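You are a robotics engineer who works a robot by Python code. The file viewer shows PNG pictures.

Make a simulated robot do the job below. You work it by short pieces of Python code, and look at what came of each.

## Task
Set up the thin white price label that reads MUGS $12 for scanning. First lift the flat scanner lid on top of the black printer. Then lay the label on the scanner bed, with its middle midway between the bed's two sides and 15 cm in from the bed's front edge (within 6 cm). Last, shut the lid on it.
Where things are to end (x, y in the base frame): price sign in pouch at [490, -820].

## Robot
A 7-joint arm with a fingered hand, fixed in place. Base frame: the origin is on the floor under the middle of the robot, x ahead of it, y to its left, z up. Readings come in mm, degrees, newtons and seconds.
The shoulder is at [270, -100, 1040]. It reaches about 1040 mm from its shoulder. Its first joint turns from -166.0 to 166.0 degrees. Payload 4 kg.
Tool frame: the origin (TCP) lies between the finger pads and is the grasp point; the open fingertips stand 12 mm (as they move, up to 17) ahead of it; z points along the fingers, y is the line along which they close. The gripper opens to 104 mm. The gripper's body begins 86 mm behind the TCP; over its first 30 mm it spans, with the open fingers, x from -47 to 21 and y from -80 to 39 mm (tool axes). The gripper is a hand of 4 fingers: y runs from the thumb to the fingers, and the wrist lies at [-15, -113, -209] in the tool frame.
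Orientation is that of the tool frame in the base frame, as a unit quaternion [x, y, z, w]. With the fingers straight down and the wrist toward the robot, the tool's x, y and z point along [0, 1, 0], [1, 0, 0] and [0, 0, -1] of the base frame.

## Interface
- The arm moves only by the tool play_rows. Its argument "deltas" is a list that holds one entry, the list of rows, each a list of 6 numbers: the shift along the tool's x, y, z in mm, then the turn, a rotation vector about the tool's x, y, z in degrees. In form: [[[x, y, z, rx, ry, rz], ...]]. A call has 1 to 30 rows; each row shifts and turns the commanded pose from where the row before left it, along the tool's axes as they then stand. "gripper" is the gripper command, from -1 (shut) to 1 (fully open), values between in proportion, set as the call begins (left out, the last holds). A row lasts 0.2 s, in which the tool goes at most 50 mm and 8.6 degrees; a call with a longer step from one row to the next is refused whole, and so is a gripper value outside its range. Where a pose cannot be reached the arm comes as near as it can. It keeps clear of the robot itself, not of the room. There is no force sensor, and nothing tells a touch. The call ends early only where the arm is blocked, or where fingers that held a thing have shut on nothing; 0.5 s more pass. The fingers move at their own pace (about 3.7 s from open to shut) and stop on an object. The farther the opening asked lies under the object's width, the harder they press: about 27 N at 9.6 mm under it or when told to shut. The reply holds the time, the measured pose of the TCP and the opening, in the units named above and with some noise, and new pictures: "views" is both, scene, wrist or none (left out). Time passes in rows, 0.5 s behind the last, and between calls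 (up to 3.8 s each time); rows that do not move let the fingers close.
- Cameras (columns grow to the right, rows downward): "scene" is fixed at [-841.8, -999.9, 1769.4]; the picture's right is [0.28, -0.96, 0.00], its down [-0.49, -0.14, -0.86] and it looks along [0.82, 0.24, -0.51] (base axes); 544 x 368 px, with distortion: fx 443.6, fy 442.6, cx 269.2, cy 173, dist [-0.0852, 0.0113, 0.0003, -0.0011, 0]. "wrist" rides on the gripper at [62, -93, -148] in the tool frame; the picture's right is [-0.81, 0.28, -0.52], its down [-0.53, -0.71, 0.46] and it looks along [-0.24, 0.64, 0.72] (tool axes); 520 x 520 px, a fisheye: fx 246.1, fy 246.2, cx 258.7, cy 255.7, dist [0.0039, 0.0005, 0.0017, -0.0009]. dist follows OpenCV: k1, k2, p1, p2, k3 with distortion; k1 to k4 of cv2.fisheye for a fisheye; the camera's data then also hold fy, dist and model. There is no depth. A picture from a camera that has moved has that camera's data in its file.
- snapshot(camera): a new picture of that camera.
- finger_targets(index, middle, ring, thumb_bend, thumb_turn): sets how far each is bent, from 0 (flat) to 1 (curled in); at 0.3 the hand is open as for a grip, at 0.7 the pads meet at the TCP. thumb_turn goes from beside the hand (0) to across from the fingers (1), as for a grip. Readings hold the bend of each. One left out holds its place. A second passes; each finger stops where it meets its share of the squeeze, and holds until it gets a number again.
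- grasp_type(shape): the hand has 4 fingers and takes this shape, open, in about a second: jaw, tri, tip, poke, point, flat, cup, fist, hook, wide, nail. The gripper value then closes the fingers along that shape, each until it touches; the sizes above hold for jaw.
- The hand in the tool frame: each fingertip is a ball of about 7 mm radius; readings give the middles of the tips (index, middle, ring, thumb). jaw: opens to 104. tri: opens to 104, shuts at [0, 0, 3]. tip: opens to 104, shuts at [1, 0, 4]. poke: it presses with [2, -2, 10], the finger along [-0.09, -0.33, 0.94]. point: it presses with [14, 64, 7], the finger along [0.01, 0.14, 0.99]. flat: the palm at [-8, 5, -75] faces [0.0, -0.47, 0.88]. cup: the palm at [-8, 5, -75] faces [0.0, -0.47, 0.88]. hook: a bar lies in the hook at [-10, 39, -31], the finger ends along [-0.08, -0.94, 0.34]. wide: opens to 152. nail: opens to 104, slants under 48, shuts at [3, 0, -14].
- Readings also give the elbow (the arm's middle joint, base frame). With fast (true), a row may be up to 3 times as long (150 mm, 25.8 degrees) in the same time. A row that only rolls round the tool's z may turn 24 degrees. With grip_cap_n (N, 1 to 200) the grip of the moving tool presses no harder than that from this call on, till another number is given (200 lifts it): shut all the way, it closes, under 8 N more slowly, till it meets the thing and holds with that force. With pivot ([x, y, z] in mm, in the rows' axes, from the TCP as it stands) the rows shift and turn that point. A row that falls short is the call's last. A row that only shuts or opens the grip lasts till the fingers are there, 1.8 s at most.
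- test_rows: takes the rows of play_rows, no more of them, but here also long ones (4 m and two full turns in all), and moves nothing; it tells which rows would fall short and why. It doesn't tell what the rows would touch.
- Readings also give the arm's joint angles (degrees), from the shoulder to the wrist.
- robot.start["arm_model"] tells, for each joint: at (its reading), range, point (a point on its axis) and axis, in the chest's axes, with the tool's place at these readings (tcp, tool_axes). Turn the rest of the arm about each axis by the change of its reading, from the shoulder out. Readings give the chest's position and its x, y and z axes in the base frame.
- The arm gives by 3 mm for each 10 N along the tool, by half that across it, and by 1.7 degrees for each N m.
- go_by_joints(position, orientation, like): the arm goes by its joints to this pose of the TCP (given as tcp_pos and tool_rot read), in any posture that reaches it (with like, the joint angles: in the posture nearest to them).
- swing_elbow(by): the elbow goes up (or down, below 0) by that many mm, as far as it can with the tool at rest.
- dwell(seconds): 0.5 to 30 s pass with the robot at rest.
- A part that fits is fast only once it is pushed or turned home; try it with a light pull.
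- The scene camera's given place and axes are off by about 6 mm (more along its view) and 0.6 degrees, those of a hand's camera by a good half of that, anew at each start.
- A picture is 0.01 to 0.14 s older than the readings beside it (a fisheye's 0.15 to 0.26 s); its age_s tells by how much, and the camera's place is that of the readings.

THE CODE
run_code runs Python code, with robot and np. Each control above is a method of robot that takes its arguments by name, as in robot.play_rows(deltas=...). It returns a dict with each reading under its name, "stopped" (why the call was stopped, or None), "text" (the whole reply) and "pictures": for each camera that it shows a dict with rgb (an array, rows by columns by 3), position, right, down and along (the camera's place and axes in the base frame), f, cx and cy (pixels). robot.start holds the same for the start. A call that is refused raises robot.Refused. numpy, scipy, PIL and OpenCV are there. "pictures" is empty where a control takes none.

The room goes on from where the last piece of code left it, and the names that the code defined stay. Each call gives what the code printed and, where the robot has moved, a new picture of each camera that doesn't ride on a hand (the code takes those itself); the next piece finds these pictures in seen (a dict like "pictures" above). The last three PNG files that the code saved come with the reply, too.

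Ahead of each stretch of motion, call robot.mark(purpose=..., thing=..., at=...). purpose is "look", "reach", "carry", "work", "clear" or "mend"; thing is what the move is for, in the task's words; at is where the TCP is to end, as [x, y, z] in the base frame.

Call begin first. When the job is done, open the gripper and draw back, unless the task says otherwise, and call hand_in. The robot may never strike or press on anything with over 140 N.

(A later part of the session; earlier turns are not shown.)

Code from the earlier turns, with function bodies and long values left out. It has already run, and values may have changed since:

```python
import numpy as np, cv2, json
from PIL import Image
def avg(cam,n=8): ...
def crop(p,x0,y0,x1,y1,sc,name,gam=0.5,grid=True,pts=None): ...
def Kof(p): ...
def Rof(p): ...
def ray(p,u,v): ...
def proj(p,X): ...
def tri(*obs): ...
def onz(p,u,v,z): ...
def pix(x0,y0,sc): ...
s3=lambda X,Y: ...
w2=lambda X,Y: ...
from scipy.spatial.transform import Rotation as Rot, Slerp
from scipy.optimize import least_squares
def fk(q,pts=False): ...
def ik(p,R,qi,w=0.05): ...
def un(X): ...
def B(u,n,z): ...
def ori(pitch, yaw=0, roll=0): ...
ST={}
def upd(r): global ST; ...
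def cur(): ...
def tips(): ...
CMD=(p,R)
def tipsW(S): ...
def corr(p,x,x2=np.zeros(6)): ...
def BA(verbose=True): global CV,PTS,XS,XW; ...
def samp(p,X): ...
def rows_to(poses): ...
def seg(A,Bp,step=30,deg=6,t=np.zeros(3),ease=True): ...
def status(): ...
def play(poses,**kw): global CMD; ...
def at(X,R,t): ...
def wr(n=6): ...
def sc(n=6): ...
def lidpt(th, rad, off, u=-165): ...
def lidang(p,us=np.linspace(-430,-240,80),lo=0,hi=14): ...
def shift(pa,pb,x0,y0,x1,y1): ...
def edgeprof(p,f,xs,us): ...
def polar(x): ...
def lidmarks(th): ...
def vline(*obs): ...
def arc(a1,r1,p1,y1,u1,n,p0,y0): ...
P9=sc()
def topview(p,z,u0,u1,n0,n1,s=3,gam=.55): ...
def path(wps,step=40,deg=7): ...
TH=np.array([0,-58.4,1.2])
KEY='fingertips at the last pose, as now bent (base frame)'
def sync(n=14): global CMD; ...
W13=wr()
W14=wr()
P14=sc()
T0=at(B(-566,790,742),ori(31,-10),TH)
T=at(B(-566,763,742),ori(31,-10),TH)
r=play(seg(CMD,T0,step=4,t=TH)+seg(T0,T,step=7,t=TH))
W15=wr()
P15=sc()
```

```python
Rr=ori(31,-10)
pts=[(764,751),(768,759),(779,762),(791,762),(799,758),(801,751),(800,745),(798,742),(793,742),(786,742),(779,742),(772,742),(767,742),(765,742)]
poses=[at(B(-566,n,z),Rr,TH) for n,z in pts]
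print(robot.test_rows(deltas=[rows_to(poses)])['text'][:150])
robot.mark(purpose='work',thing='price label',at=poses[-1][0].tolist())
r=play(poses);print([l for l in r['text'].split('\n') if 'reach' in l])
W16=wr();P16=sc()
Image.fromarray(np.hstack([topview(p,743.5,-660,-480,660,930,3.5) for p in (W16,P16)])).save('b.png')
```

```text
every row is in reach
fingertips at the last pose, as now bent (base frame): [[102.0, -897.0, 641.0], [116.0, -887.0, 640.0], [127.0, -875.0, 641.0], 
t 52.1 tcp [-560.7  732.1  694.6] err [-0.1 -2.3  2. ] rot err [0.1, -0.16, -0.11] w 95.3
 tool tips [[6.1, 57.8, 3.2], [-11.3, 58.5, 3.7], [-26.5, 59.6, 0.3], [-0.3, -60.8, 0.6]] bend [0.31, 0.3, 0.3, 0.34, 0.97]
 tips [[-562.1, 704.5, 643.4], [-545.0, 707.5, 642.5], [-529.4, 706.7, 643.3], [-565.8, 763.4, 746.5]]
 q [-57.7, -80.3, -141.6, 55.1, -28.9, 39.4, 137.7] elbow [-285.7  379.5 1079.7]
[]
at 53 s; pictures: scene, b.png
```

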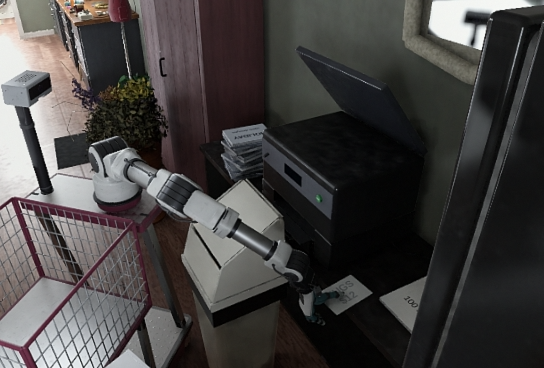

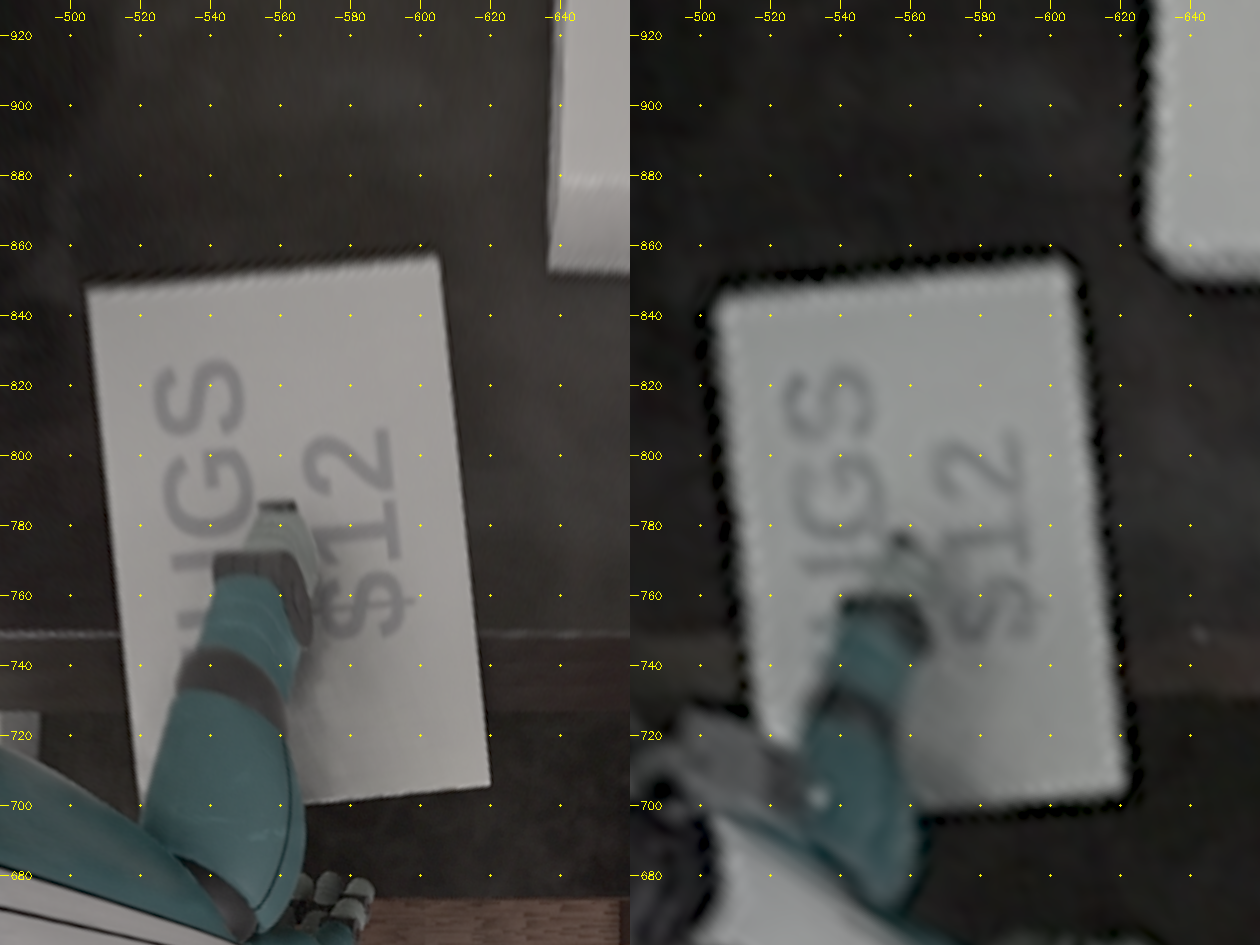

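```python
G=(B(-566,721,743),ori(0,-9))
T1=(CMD[0]+B(0,-3,16),ori(27,-10))
poses=path([T1,G],step=10,deg=5)
for T in poses: print(un(T[0]+T[1]@TH),un(T[0]+T[1]@np.array([-11,59,4])))
print(robot.test_rows(deltas=[rows_to(poses)])['text'][:150])
robot.mark(purpose='reach',thing='price label',at=G[0].tolist())
r=play(poses,gripper=-0.3);print([l for l in r['text'].split('\n') if 'reach' in l])
W17=wr();P17=sc()
Image.fromarray(np.hstack([topview(p,743,-660,-480,660,930,3.5) for p in (W17,P17)])).save('b.png')
crop(W17,60,160,380,480,3,'a.png',0.5,pts=proj(W17,tipsW(ST)))
crop(P17,250,220,410,350,7,'c.png',0.55,pts=proj(P17,tipsW(ST)))
```

```text
[-565.8  763.3  747.1] [-545.2  709.8  644.1]
[-565.6  760.9  754. ] [-545.4  710.   649.6]
[-565.3  757.7  762. ] [-545.9  710.6  655.6]
[-565.2  753.4  770.1] [-546.8  711.9  661.3]
[-565.3  748.2  777.9] [-548.1  713.9  666.4]
[-565.4  742.3  784.9] [-549.8  716.6  670.8]
[-565.6  736.3  790.7] [-551.5  719.5  674.9]
[-565.8  730.6  795.5] [-553.2  722.3  678.5]
[-566.   725.8  799. ] [-554.7  724.8  681.6]
[-566.2  722.2  801.4] [-555.8  726.7  684. ]
every row is in reach
fingertips at the last pose, as now bent (base frame): [[106.0, -916.0, 685.0], [120.0, -907.0, 684.0], [131.0, -894.0, 683.0], 
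t 58.7 tcp [-566.   720.3  741.5] err [-0.  -0.7 -1.5] rot err [-0.0, -0.25, 0.0] w 35.7
 tool tips [[6.2, 25.9, 4.2], [-10.2, 25.2, 4.0], [-27.0, 25.9, 0.6], [-0.5, -25.6, 2.9]] bend [0.56, 0.56, 0.56, 0.56, 1.0]
 tips [[-572.8, 723.5, 715.6], [-556.6, 725.8, 716.3], [-539.4, 725.0, 715.6], [-566.0, 723.3, 767.1]]
 q [-42.9, -83.6, -132.2, 67.4, 13.0, 21.7, 87.0] elbow [-305.7  275.6 1061.6]
[]
at 59 s; pictures: scene, b.png, a.png, c.png
```

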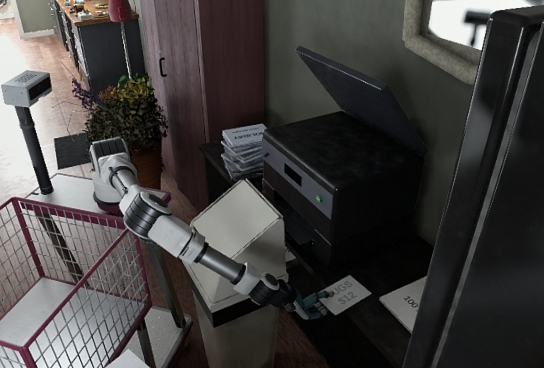

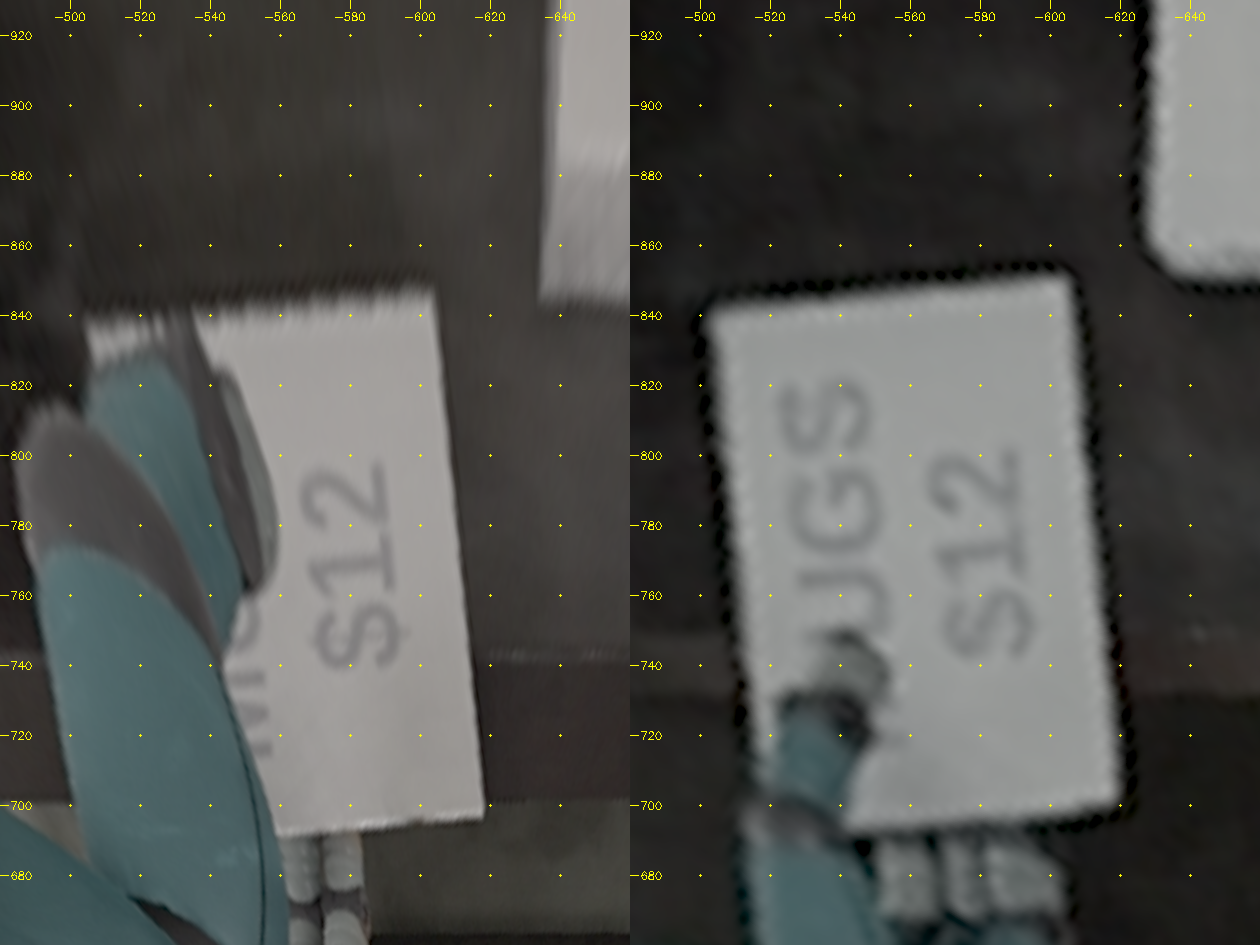

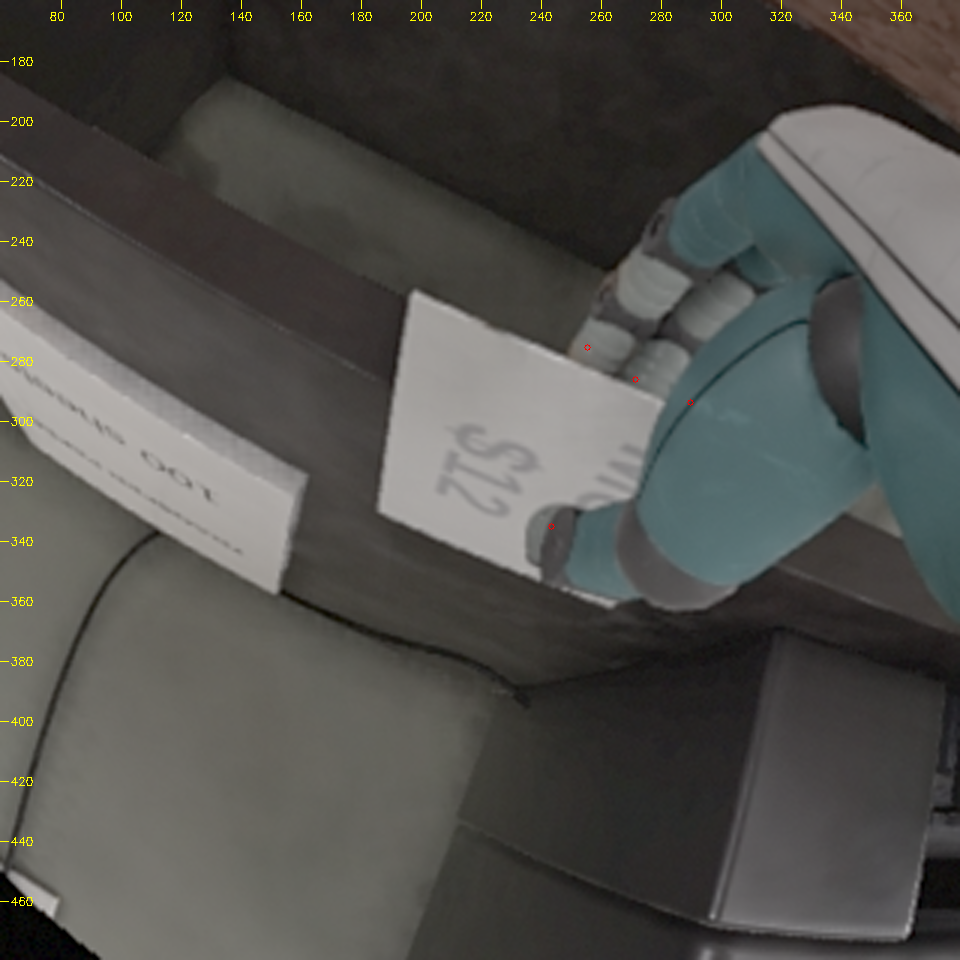

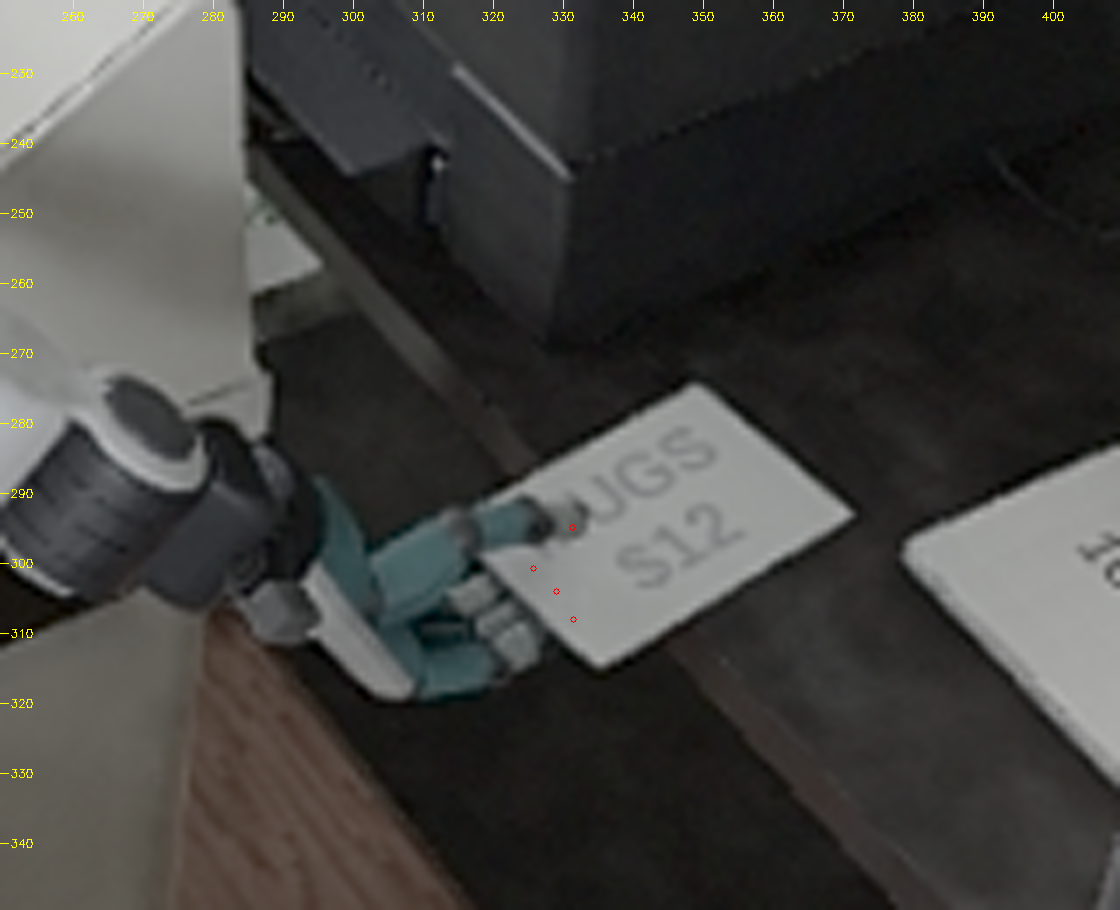

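```python
robot.mark(purpose='reach',thing='price label',at=CMD[0].tolist())
r=play([CMD],gripper=-1,grip_cap_n=14)
W18=wr();P18=sc()
crop(W18,60,160,380,480,3,'a.png',0.5,pts=proj(W18,tipsW(ST)))
crop(P18,250,220,410,350,7,'c.png',0.55,pts=proj(P18,tipsW(ST)))
```

```text
t 61.0 tcp [-565.8  720.5  741.9] err [ 0.2 -0.5 -1.1] rot err [-0.18, -0.33, -0.03] w 0.1
 tool tips [[5.6, 2.9, 3.4], [-11.0, 3.0, 1.4], [-27.6, 0.0, 0.2], [1.3, -7.6, 3.0]] bend [0.7, 0.72, 0.72, 0.69, 1.0]
 tips [[-571.8, 723.0, 739.0], [-555.1, 723.5, 738.9], [-538.5, 724.8, 741.9], [-567.5, 723.3, 749.5]]
 q [-42.9, -83.6, -132.2, 67.5, 13.0, 21.6, 87.0] elbow [-307.7  276.6 1063.2]
at 61 s; pictures: scene, a.png, c.png
```

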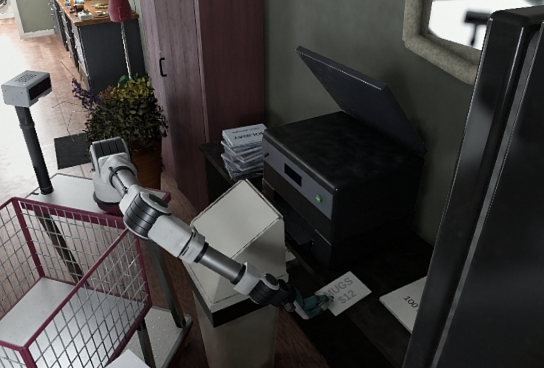

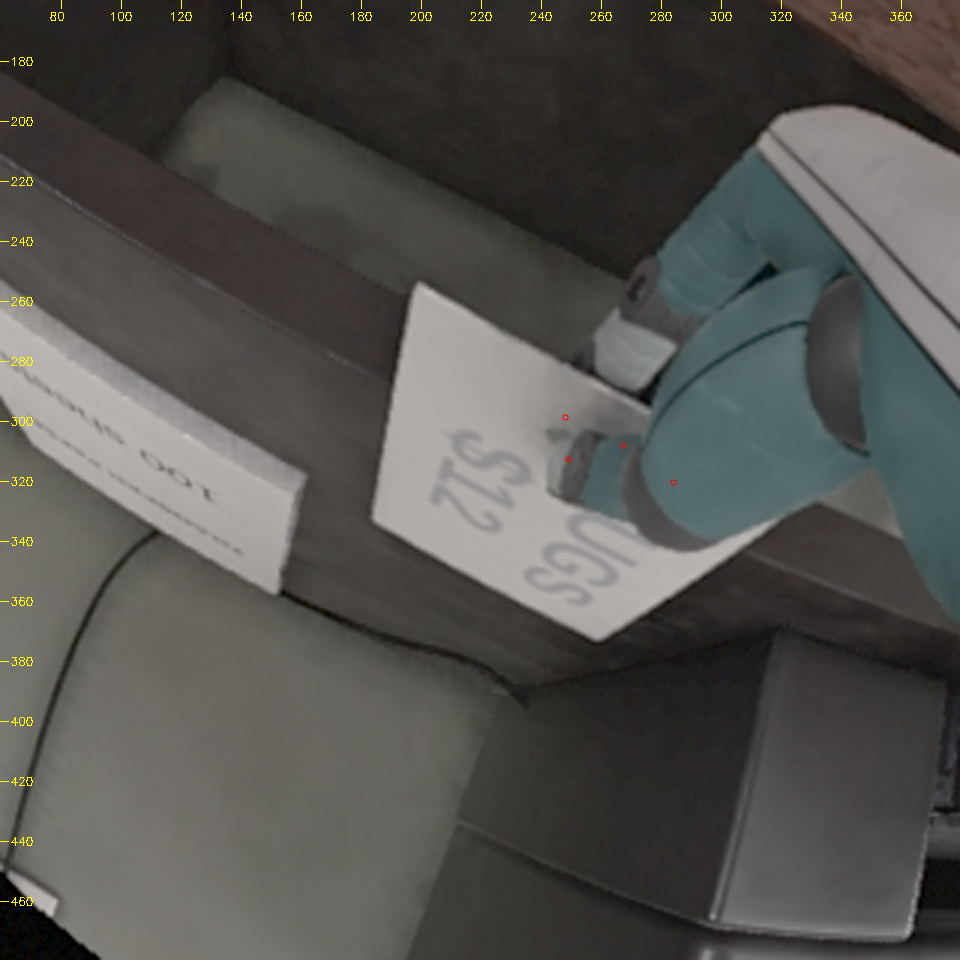

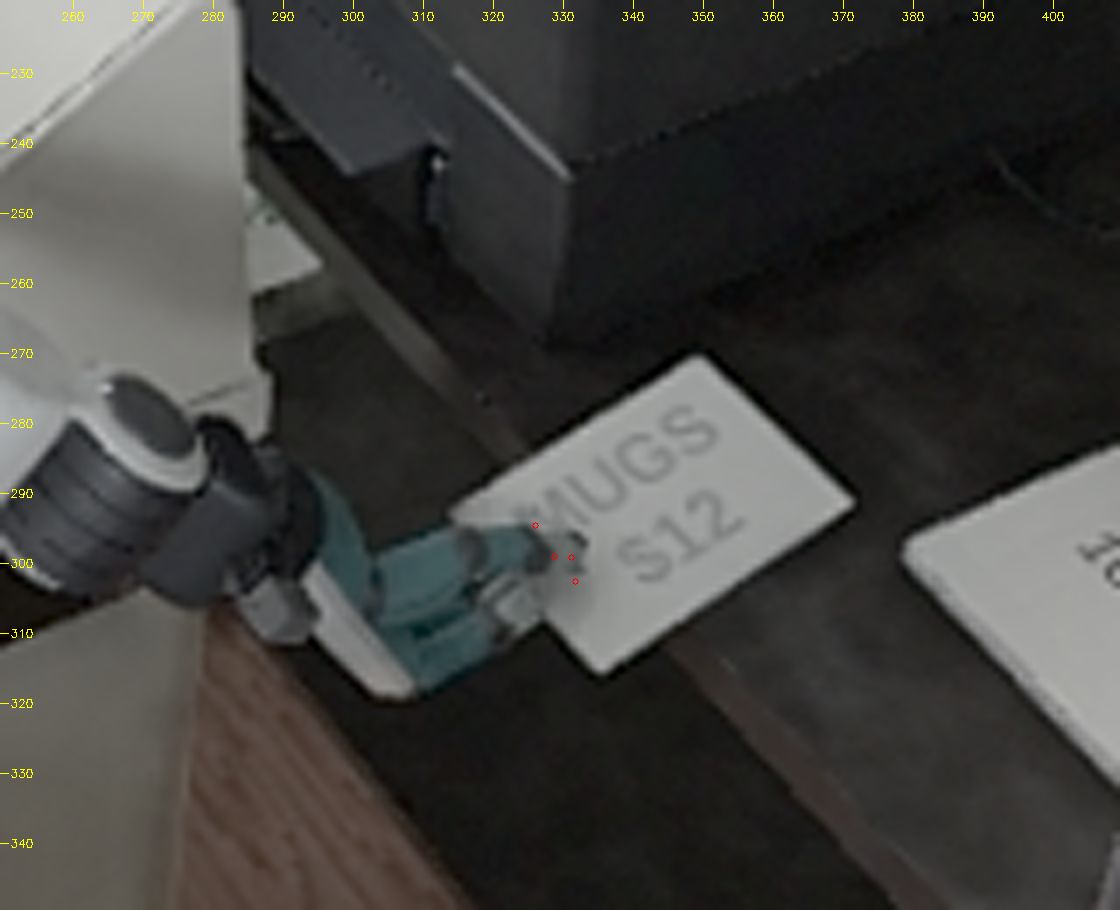

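```python
T=(B(-566,712,795),ori(0,-9))
robot.mark(purpose='carry',thing='price label',at=B(-236,770,1075).tolist())
r=play(seg(CMD,T,step=16))
W19=wr();P19=sc();S19=ST
crop(W19,140,200,340,400,5,'a.png',0.5)
crop(P19,280,230,390,330,9,'c.png',0.55)
```

```text
t 62.4 tcp [-566.8  711.1  796.6] err [-0.8 -0.9  1.6] rot err [-0.18, -0.33, -0.03] w 0.1
 tool tips [[5.6, 2.9, 3.4], [-10.9, 3.1, 2.7], [-26.8, 0.1, -0.6], [0.1, -7.7, 3.0]] bend [0.7, 0.71, 0.72, 0.69, 1.0]
 tips [[-572.9, 713.6, 793.7], [-556.4, 715.4, 793.5], [-540.2, 714.5, 796.5], [-567.4, 714.0, 804.3]]
 q [-41.4, -77.5, -132.5, 71.6, 14.0, 22.5, 89.7] elbow [-302.3  265.4 1104.4]
at 62 s; pictures: scene, a.png, c.png
```

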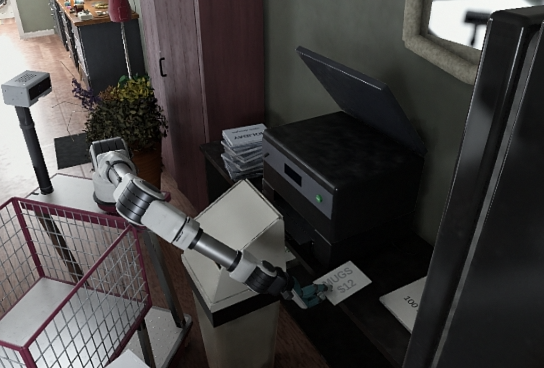

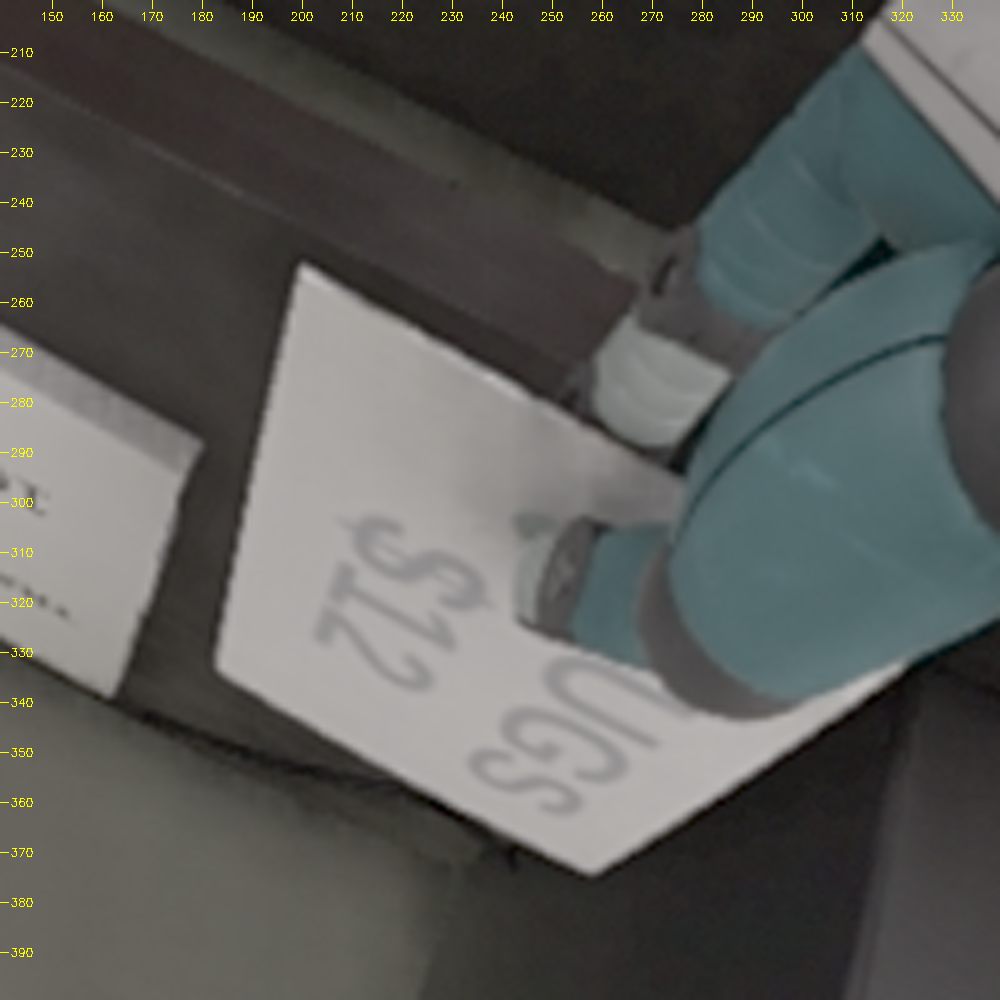

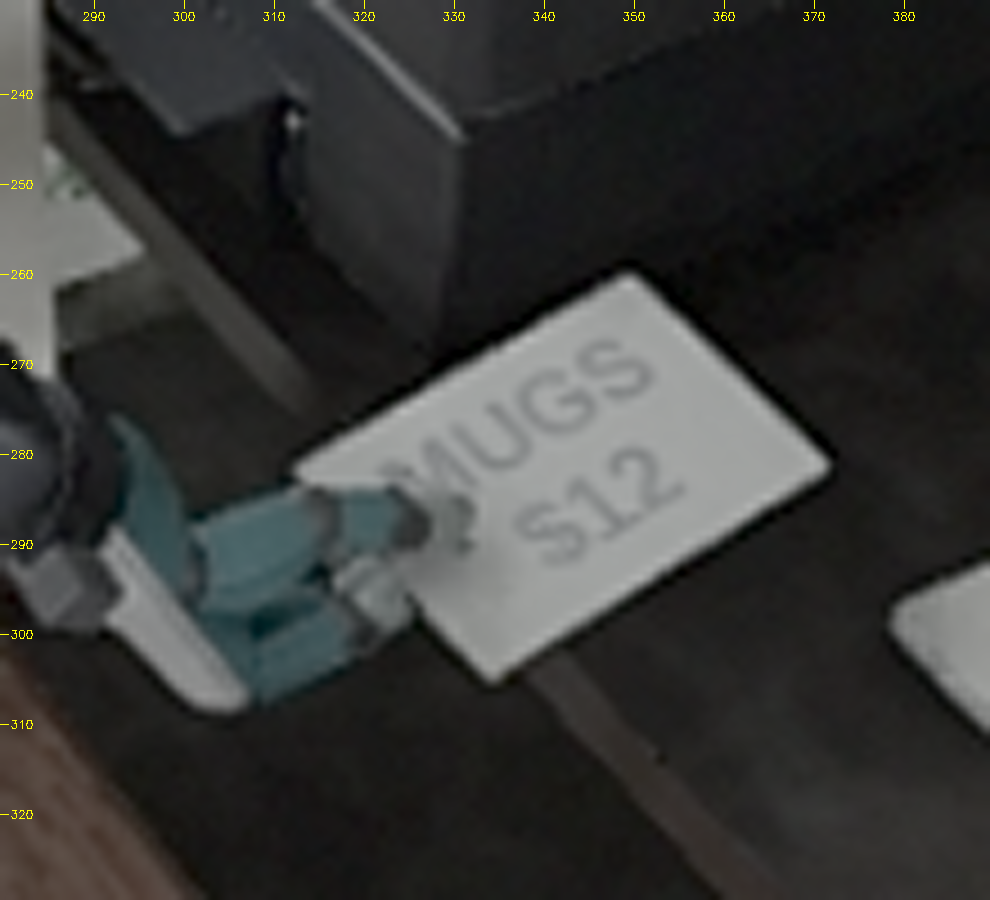

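```python
LC=np.array([[50,-75,0],[-50,-75,0],[-50,75,0],[50,75,0.]]) # FL FR BR BL in (u,n,z)
LCB=np.array([B(*x) for x in LC])
def fitlabel(obs,c0):
    def f(x):
        X=x[:3]+Rot.from_rotvec(x[3:]).apply(LCB)
        return np.concatenate([(proj(p,X[i])[0]-uv)*w for p,i,uv,w in obs])
    r=least_squares(f,np.r_[c0,0,0,0],x_scale='jac');print('res',r.fun.round(1));return r.x[:3],Rot.from_rotvec(r.x[3:]).as_matrix()
aa=pix(140,200,5);cc=pix(280,230,9)
lc,lR=fitlabel([(W19,1,aa(301,260),1),(W19,2,aa(214,666),1),(W19,3,aa(594,879),1),(P19,0,cc(291,468),1),(P19,1,cc(491,687),1),(P19,2,cc(835,465),1),(P19,3,cc(631,270),1)],B(-562,765,800))
p,R=cur();LT=(lc+LCB@lR.T-p)@R;lcT=R.T@(lc-p);lRT=R.T@lR
print([un(x) for x in lc+LCB@lR.T],lcT)
RP=lRT.T  # tool orientation that makes the label level and square
print('tool z',un(RP[:,2]).round(3).tolist(),'x',un(RP[:,0]).round(3).tolist())
for t in ST['fingertips']: print(un(RP@(np.array(t)-lcT)))
PRE=at(B(-229,812,1092),RP,lcT)
poses=path([(B(-562,655,950),ori(1,-10)),(B(-480,635,1085),ori(2,-11)),(B(-340,680,1120),ori(4,-13)),PRE],step=38)
print(len(poses),robot.test_rows(deltas=[rows_to(poses)])['text'][:150])
for T in poses[::2]: print(un(T[0]),un(T[0]+T[1]@LT[3]),un(T[0]+T[1]@LT[2]))
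```

```text
res [-0.  -0.1  0.6  0.4 -0.7 -0.1  0.3  0.3 -0.3 -0.4 -0.6  0.1 -0.1  0.4]
[array([-521.7,  681.4,  803.8]), array([-620.4,  691.2,  790.6]), array([-606.9,  840.3,  800.8]), array([-508.3,  830.5,  814. ])] [-10.   -5.9  48.8]
tool z [-0.246, 0.969, -0.037] x [-0.96, -0.238, 0.145]
[ -4.9 -48.3  -4.7]
[ 11.1 -45.1  -7.3]
[ 27.5 -44.3  -6.5]
[  1.8 -46.7   5. ]
21 every row is in reach
fingertips at the last pose, as now bent (base frame): [[373.0, -705.0, 1087.0], [387.0, -695.0, 1085.0], [400.0, -684.0, 1085.0
[-567.3  705.7  810.5] [-509.7  825.5  828.1] [-608.4  834.6  814.8]
[-569.8  689.1  851.8] [-512.9  809.3  868.9] [-611.6  817.8  855.4]
[-569.   669.4  904.8] [-512.8  790.1  921.2] [-611.5  797.9  907.6]
[-557.4  650.2  967.4] [-501.8  771.3  983. ] [-600.7  778.4  969.5]
[-527.5  636.6 1033.3] [-472.7  758.1 1048.2] [-571.6  764.6 1034.8]
[-477.5  635.3 1086.8] [-424.1  757.5 1100.6] [-522.9  762.8 1086.6]
[-411.8  650.  1114.6] [-360.6  773.3 1127.2] [-459.3  776.7 1111.5]
[-346.3  676.7 1120.4] [-297.1  801.  1130.7] [-395.9  802.6 1115.6]
[-294.1  708.7 1112.5] [-245.5  833.5 1120. ] [-344.9  834.1 1109.3]
[-254.9  738.9 1100.1] [-206.5  863.8 1104.8] [-306.4  864.  1099.9]
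[-227.3  761.9 1089.5] [-179.  887. 1092.] [-279.  887. 1092.]
at 62 s; pictures: scene
```

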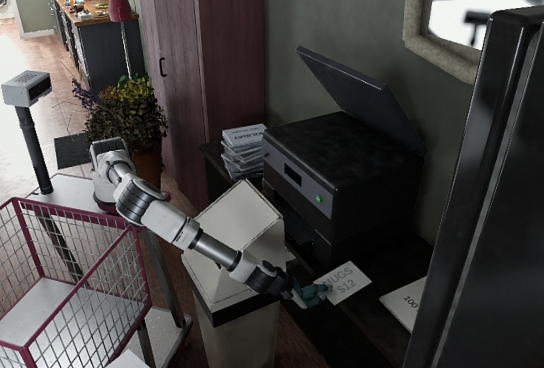

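```python
PRE=at(B(-229,815,1088),RP,lcT)
poses=path([(B(-562,652,950),ori(1,-10)),(B(-490,628,1088),ori(2,-11)),(B(-340,680,1120),ori(3,-13)),PRE],step=38)
robot.mark(purpose='carry',thing='price label',at=PRE[0].tolist())
r=play(poses);print([l for l in r['text'].split('\n') if 'reach' in l])
W20=wr();P20=sc();p,R=cur();LW=p+LT@R.T
bed=[B(u,787+(u+225)*.008,1069) for u in range(-450,1,50)]
crop(W20,0,0,520,520,2,'b.png',0.5,pts=proj(W20,list(LW)+bed+[PTS[k] for k in PTS]))
crop(W20,140,200,340,400,5,'a.png',0.5,pts=proj(W20,LW))
crop(P20,240,100,370,220,8,'c.png',0.55,pts=proj(P20,LW))
print('lid',shift(P9,P20,360,70,400,110))
```

```text
t 67.2 tcp [-227.2  764.5 1086.7] err [ 0.1 -0.5  1.2] rot err [-0.15, -0.37, 0.04] w 0.1
 tool tips [[4.4, 3.2, 4.0], [-10.9, 3.1, 2.7], [-28.1, 3.0, 0.7], [-2.6, -8.3, 3.2]] bend [0.71, 0.71, 0.71, 0.7, 1.0]
 tips [[-232.8, 767.1, 1084.0], [-217.8, 769.4, 1082.0], [-200.7, 771.4, 1079.7], [-224.4, 768.8, 1094.4]]
 q [-38.7, -21.4, -114.5, 125.2, 37.4, -5.4, 109.5] elbow [ -55.3  279.3 1428.9]
[]
lid [-0.15, -0.09]
at 67 s; pictures: scene, b.png, a.png, c.png
```

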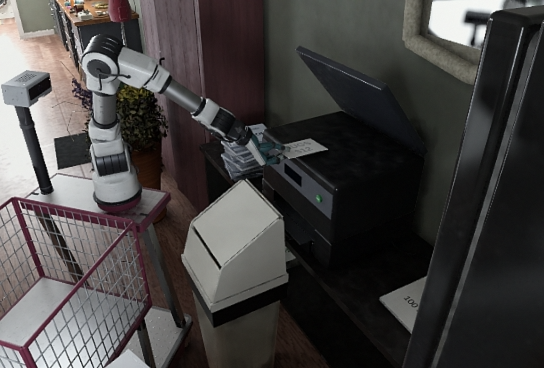

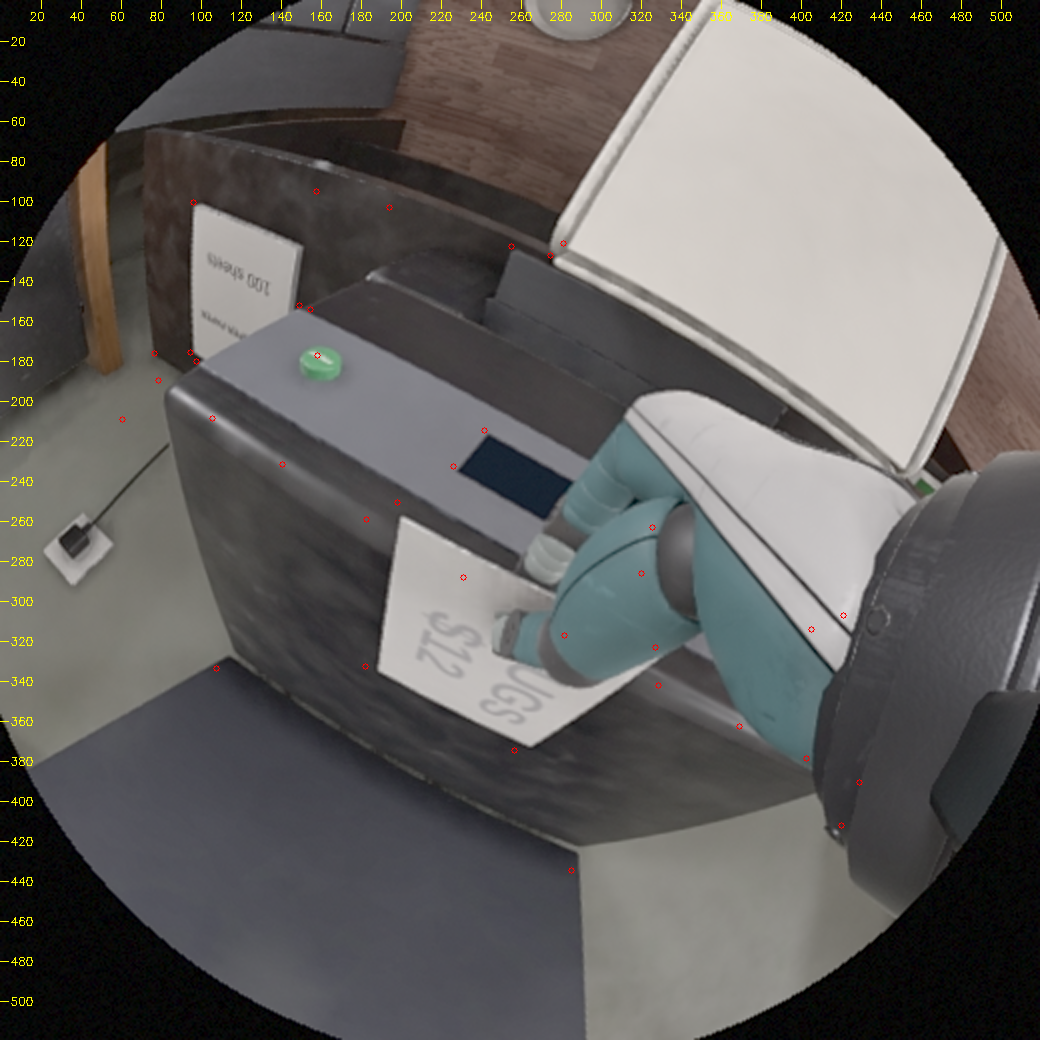

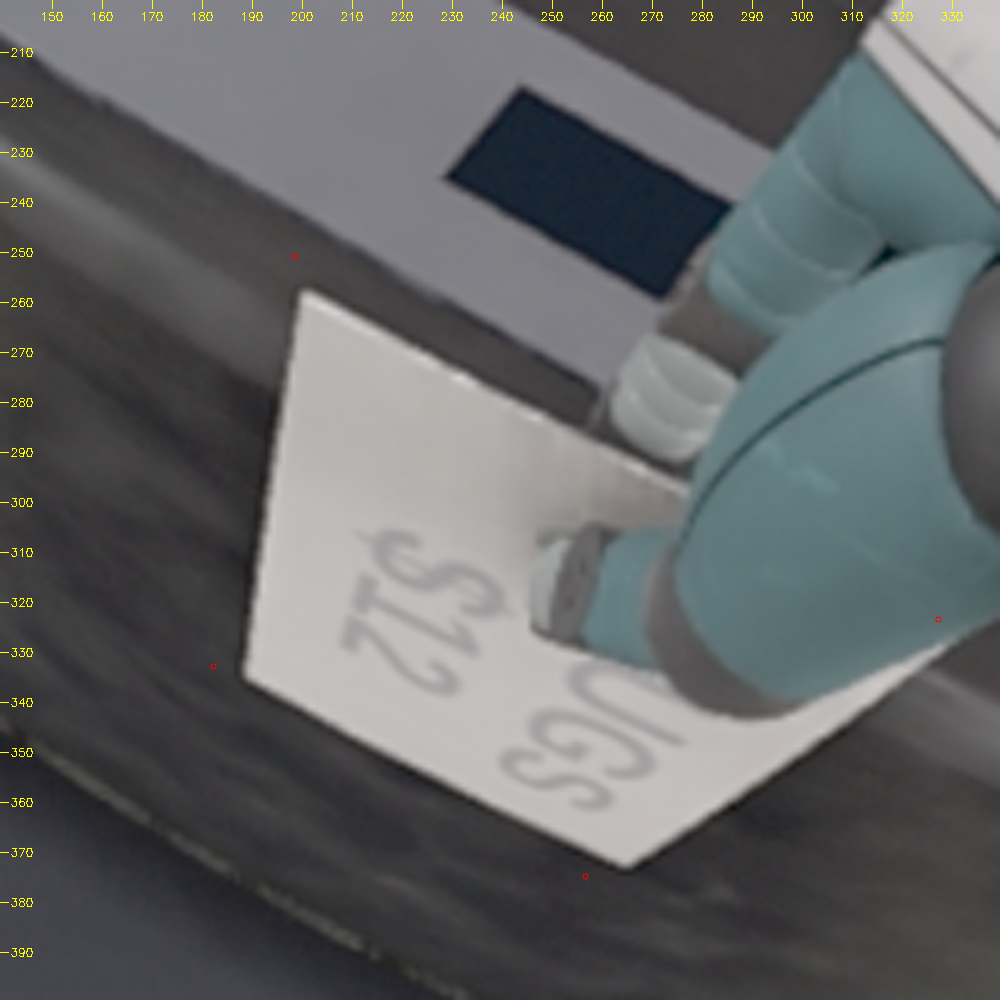

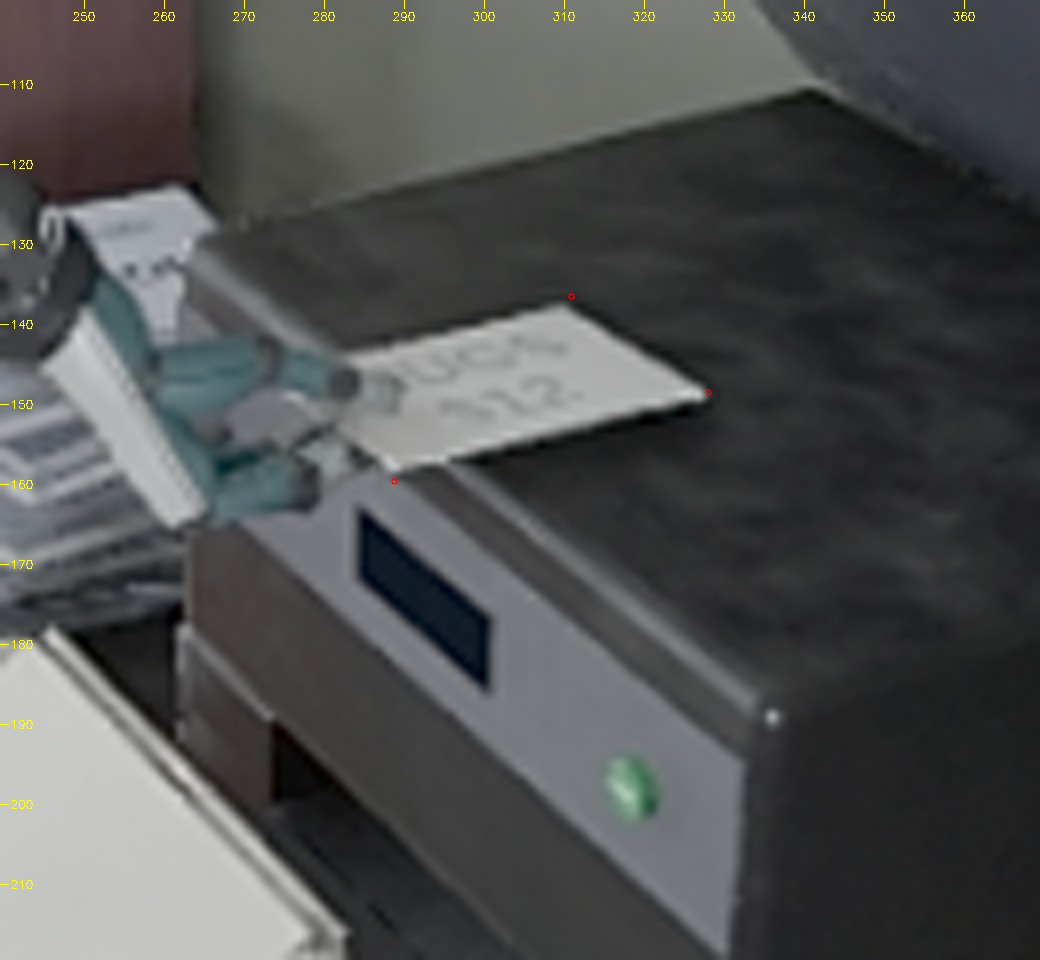

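```python
cc=pix(240,100,8)
lc,lR=fitlabel([(W20,1,aa(302,287),1),(W20,2,aa(243,677),1),(W20,3,aa(627,870),1),(P20,1,cc(394,473),1),(P20,2,cc(712,397),1),(P20,3,cc(564,304),1)],B(-229,815,1088))
p,R=cur();LT=(lc+LCB@lR.T-p)@R;lcT=R.T@(lc-p);lRT=R.T@lR
print([un(x) for x in lc+LCB@lR.T],lcT)
RP=lRT.T
for t in ST['fingertips']: print(un(RP@(np.array(t)-lcT)))
nmax=max(un(RP@(np.array(t)-lcT))[1] for t in ST['fingertips'])
T=at(B(-228,775-nmax,1071),RP,lcT);print(775-nmax,un(T[0]))
robot.mark(purpose='carry',thing='price label',at=T[0].tolist())
r=play(seg(CMD,T,step=6,deg=3,t=lcT))
W21=wr();P21=sc();p,R=cur();LW=p+LT@R.T
crop(W21,140,200,340,400,5,'a.png',0.5,pts=proj(W21,LW))
crop(P21,240,100,370,220,8,'c.png',0.55,pts=proj(P21,LW))
```

```text
res [ 0.   0.   0.6  0.  -0.9 -0.4  0.5  0.1 -1.1 -0.9 -0.4 -0.1]
[array([-176.5,  739.1, 1088. ]), array([-276.4,  743. , 1090.6]), array([-270.7,  892.8, 1085.5]), array([-170.8,  888.9, 1082.9])] [-15.4  -4.3  49.1]
[ -7.2 -49.1  -4.6]
[  7.8 -46.1  -6.2]
[ 24.8 -43.3  -7.9]
[  0.9 -47.4   6.1]
818.3469013988114 [-229.6  766.8 1069.2]
t 68.8 tcp [-228.6  766.6 1070.7] err [ 1.  -0.2  1.5] rot err [0.06, -0.3, -0.11] w 0.1
 tool tips [[7.0, 3.4, 3.6], [-10.9, 3.1, 2.7], [-28.6, 1.8, 0.3], [-0.2, -8.2, 3.2]] bend [0.71, 0.71, 0.71, 0.7, 1.0]
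 tips [[-236.6, 768.0, 1068.0], [-219.2, 772.0, 1066.4], [-201.5, 774.5, 1065.7], [-228.4, 770.1, 1078.8]]
 q [-38.4, -26.3, -112.4, 126.6, 36.7, -11.3, 110.2] elbow [ -85.7  274.1 1412.7]
at 69 s; pictures: scene, a.png, c.png
```

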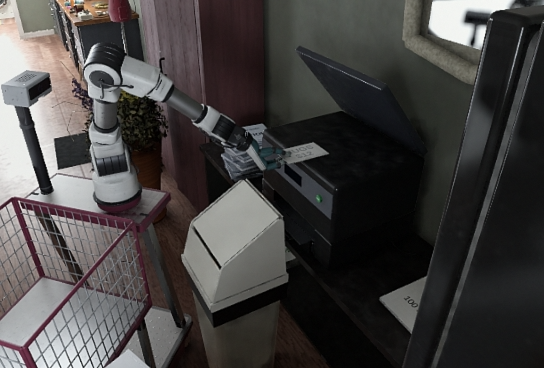

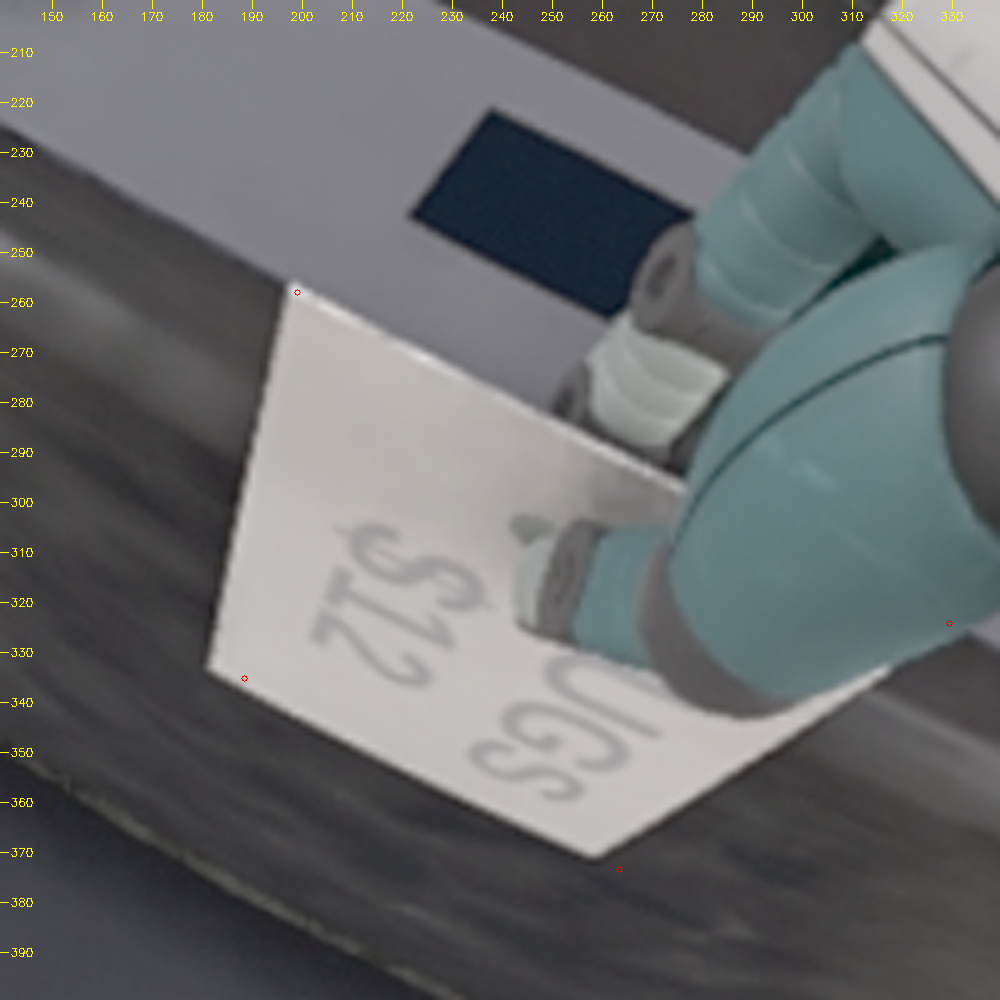

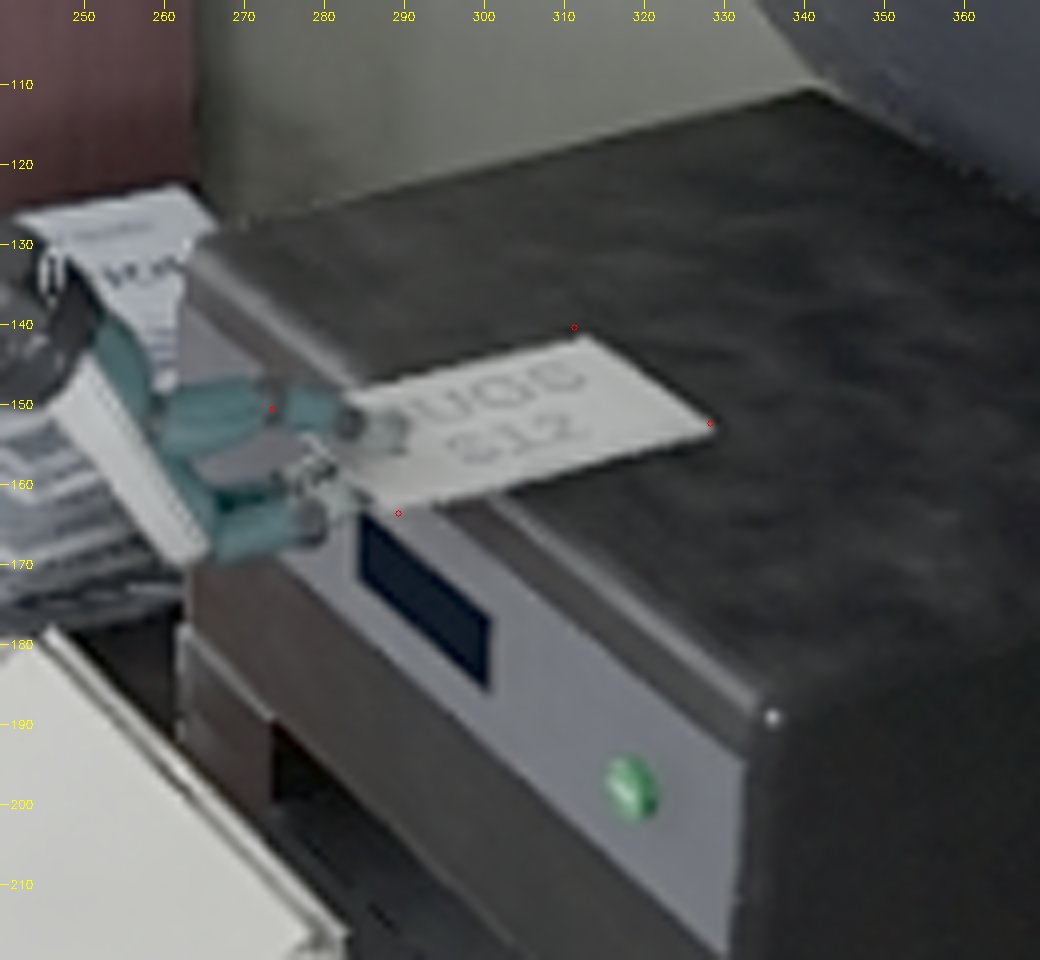

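```python
robot.mark(purpose='clear',thing='price label',at=CMD[0].tolist())
r=play([CMD],gripper=-0.5)
W22=wr();P22=sc()
crop(W22,140,200,340,400,5,'a.png',0.5)
crop(P22,240,100,370,220,8,'c.png',0.55)
Image.fromarray(np.hstack([topview(p,1070,-320,-140,700,970,3.5) for p in (W22,P22)])).save('b.png')
```

```text
t 70.2 tcp [-228.6  766.6 1070.6] err [ 1.  -0.2  1.4] rot err [0.04, -0.38, -0.19] w 25.9
 tool tips [[5.1, 20.1, 4.5], [-11.2, 19.7, 4.0], [-29.0, 20.8, -0.2], [0.1, -20.9, 3.3]] bend [0.6, 0.6, 0.6, 0.6, 1.0]
 tips [[-236.8, 768.6, 1051.1], [-221.0, 772.5, 1049.7], [-203.0, 773.2, 1046.7], [-227.4, 770.7, 1091.3]]
 q [-38.4, -26.3, -112.4, 126.6, 36.7, -11.3, 110.2] elbow [ -85.7  274.1 1412.7]
at 70 s; pictures: scene, a.png, c.png, b.png
```

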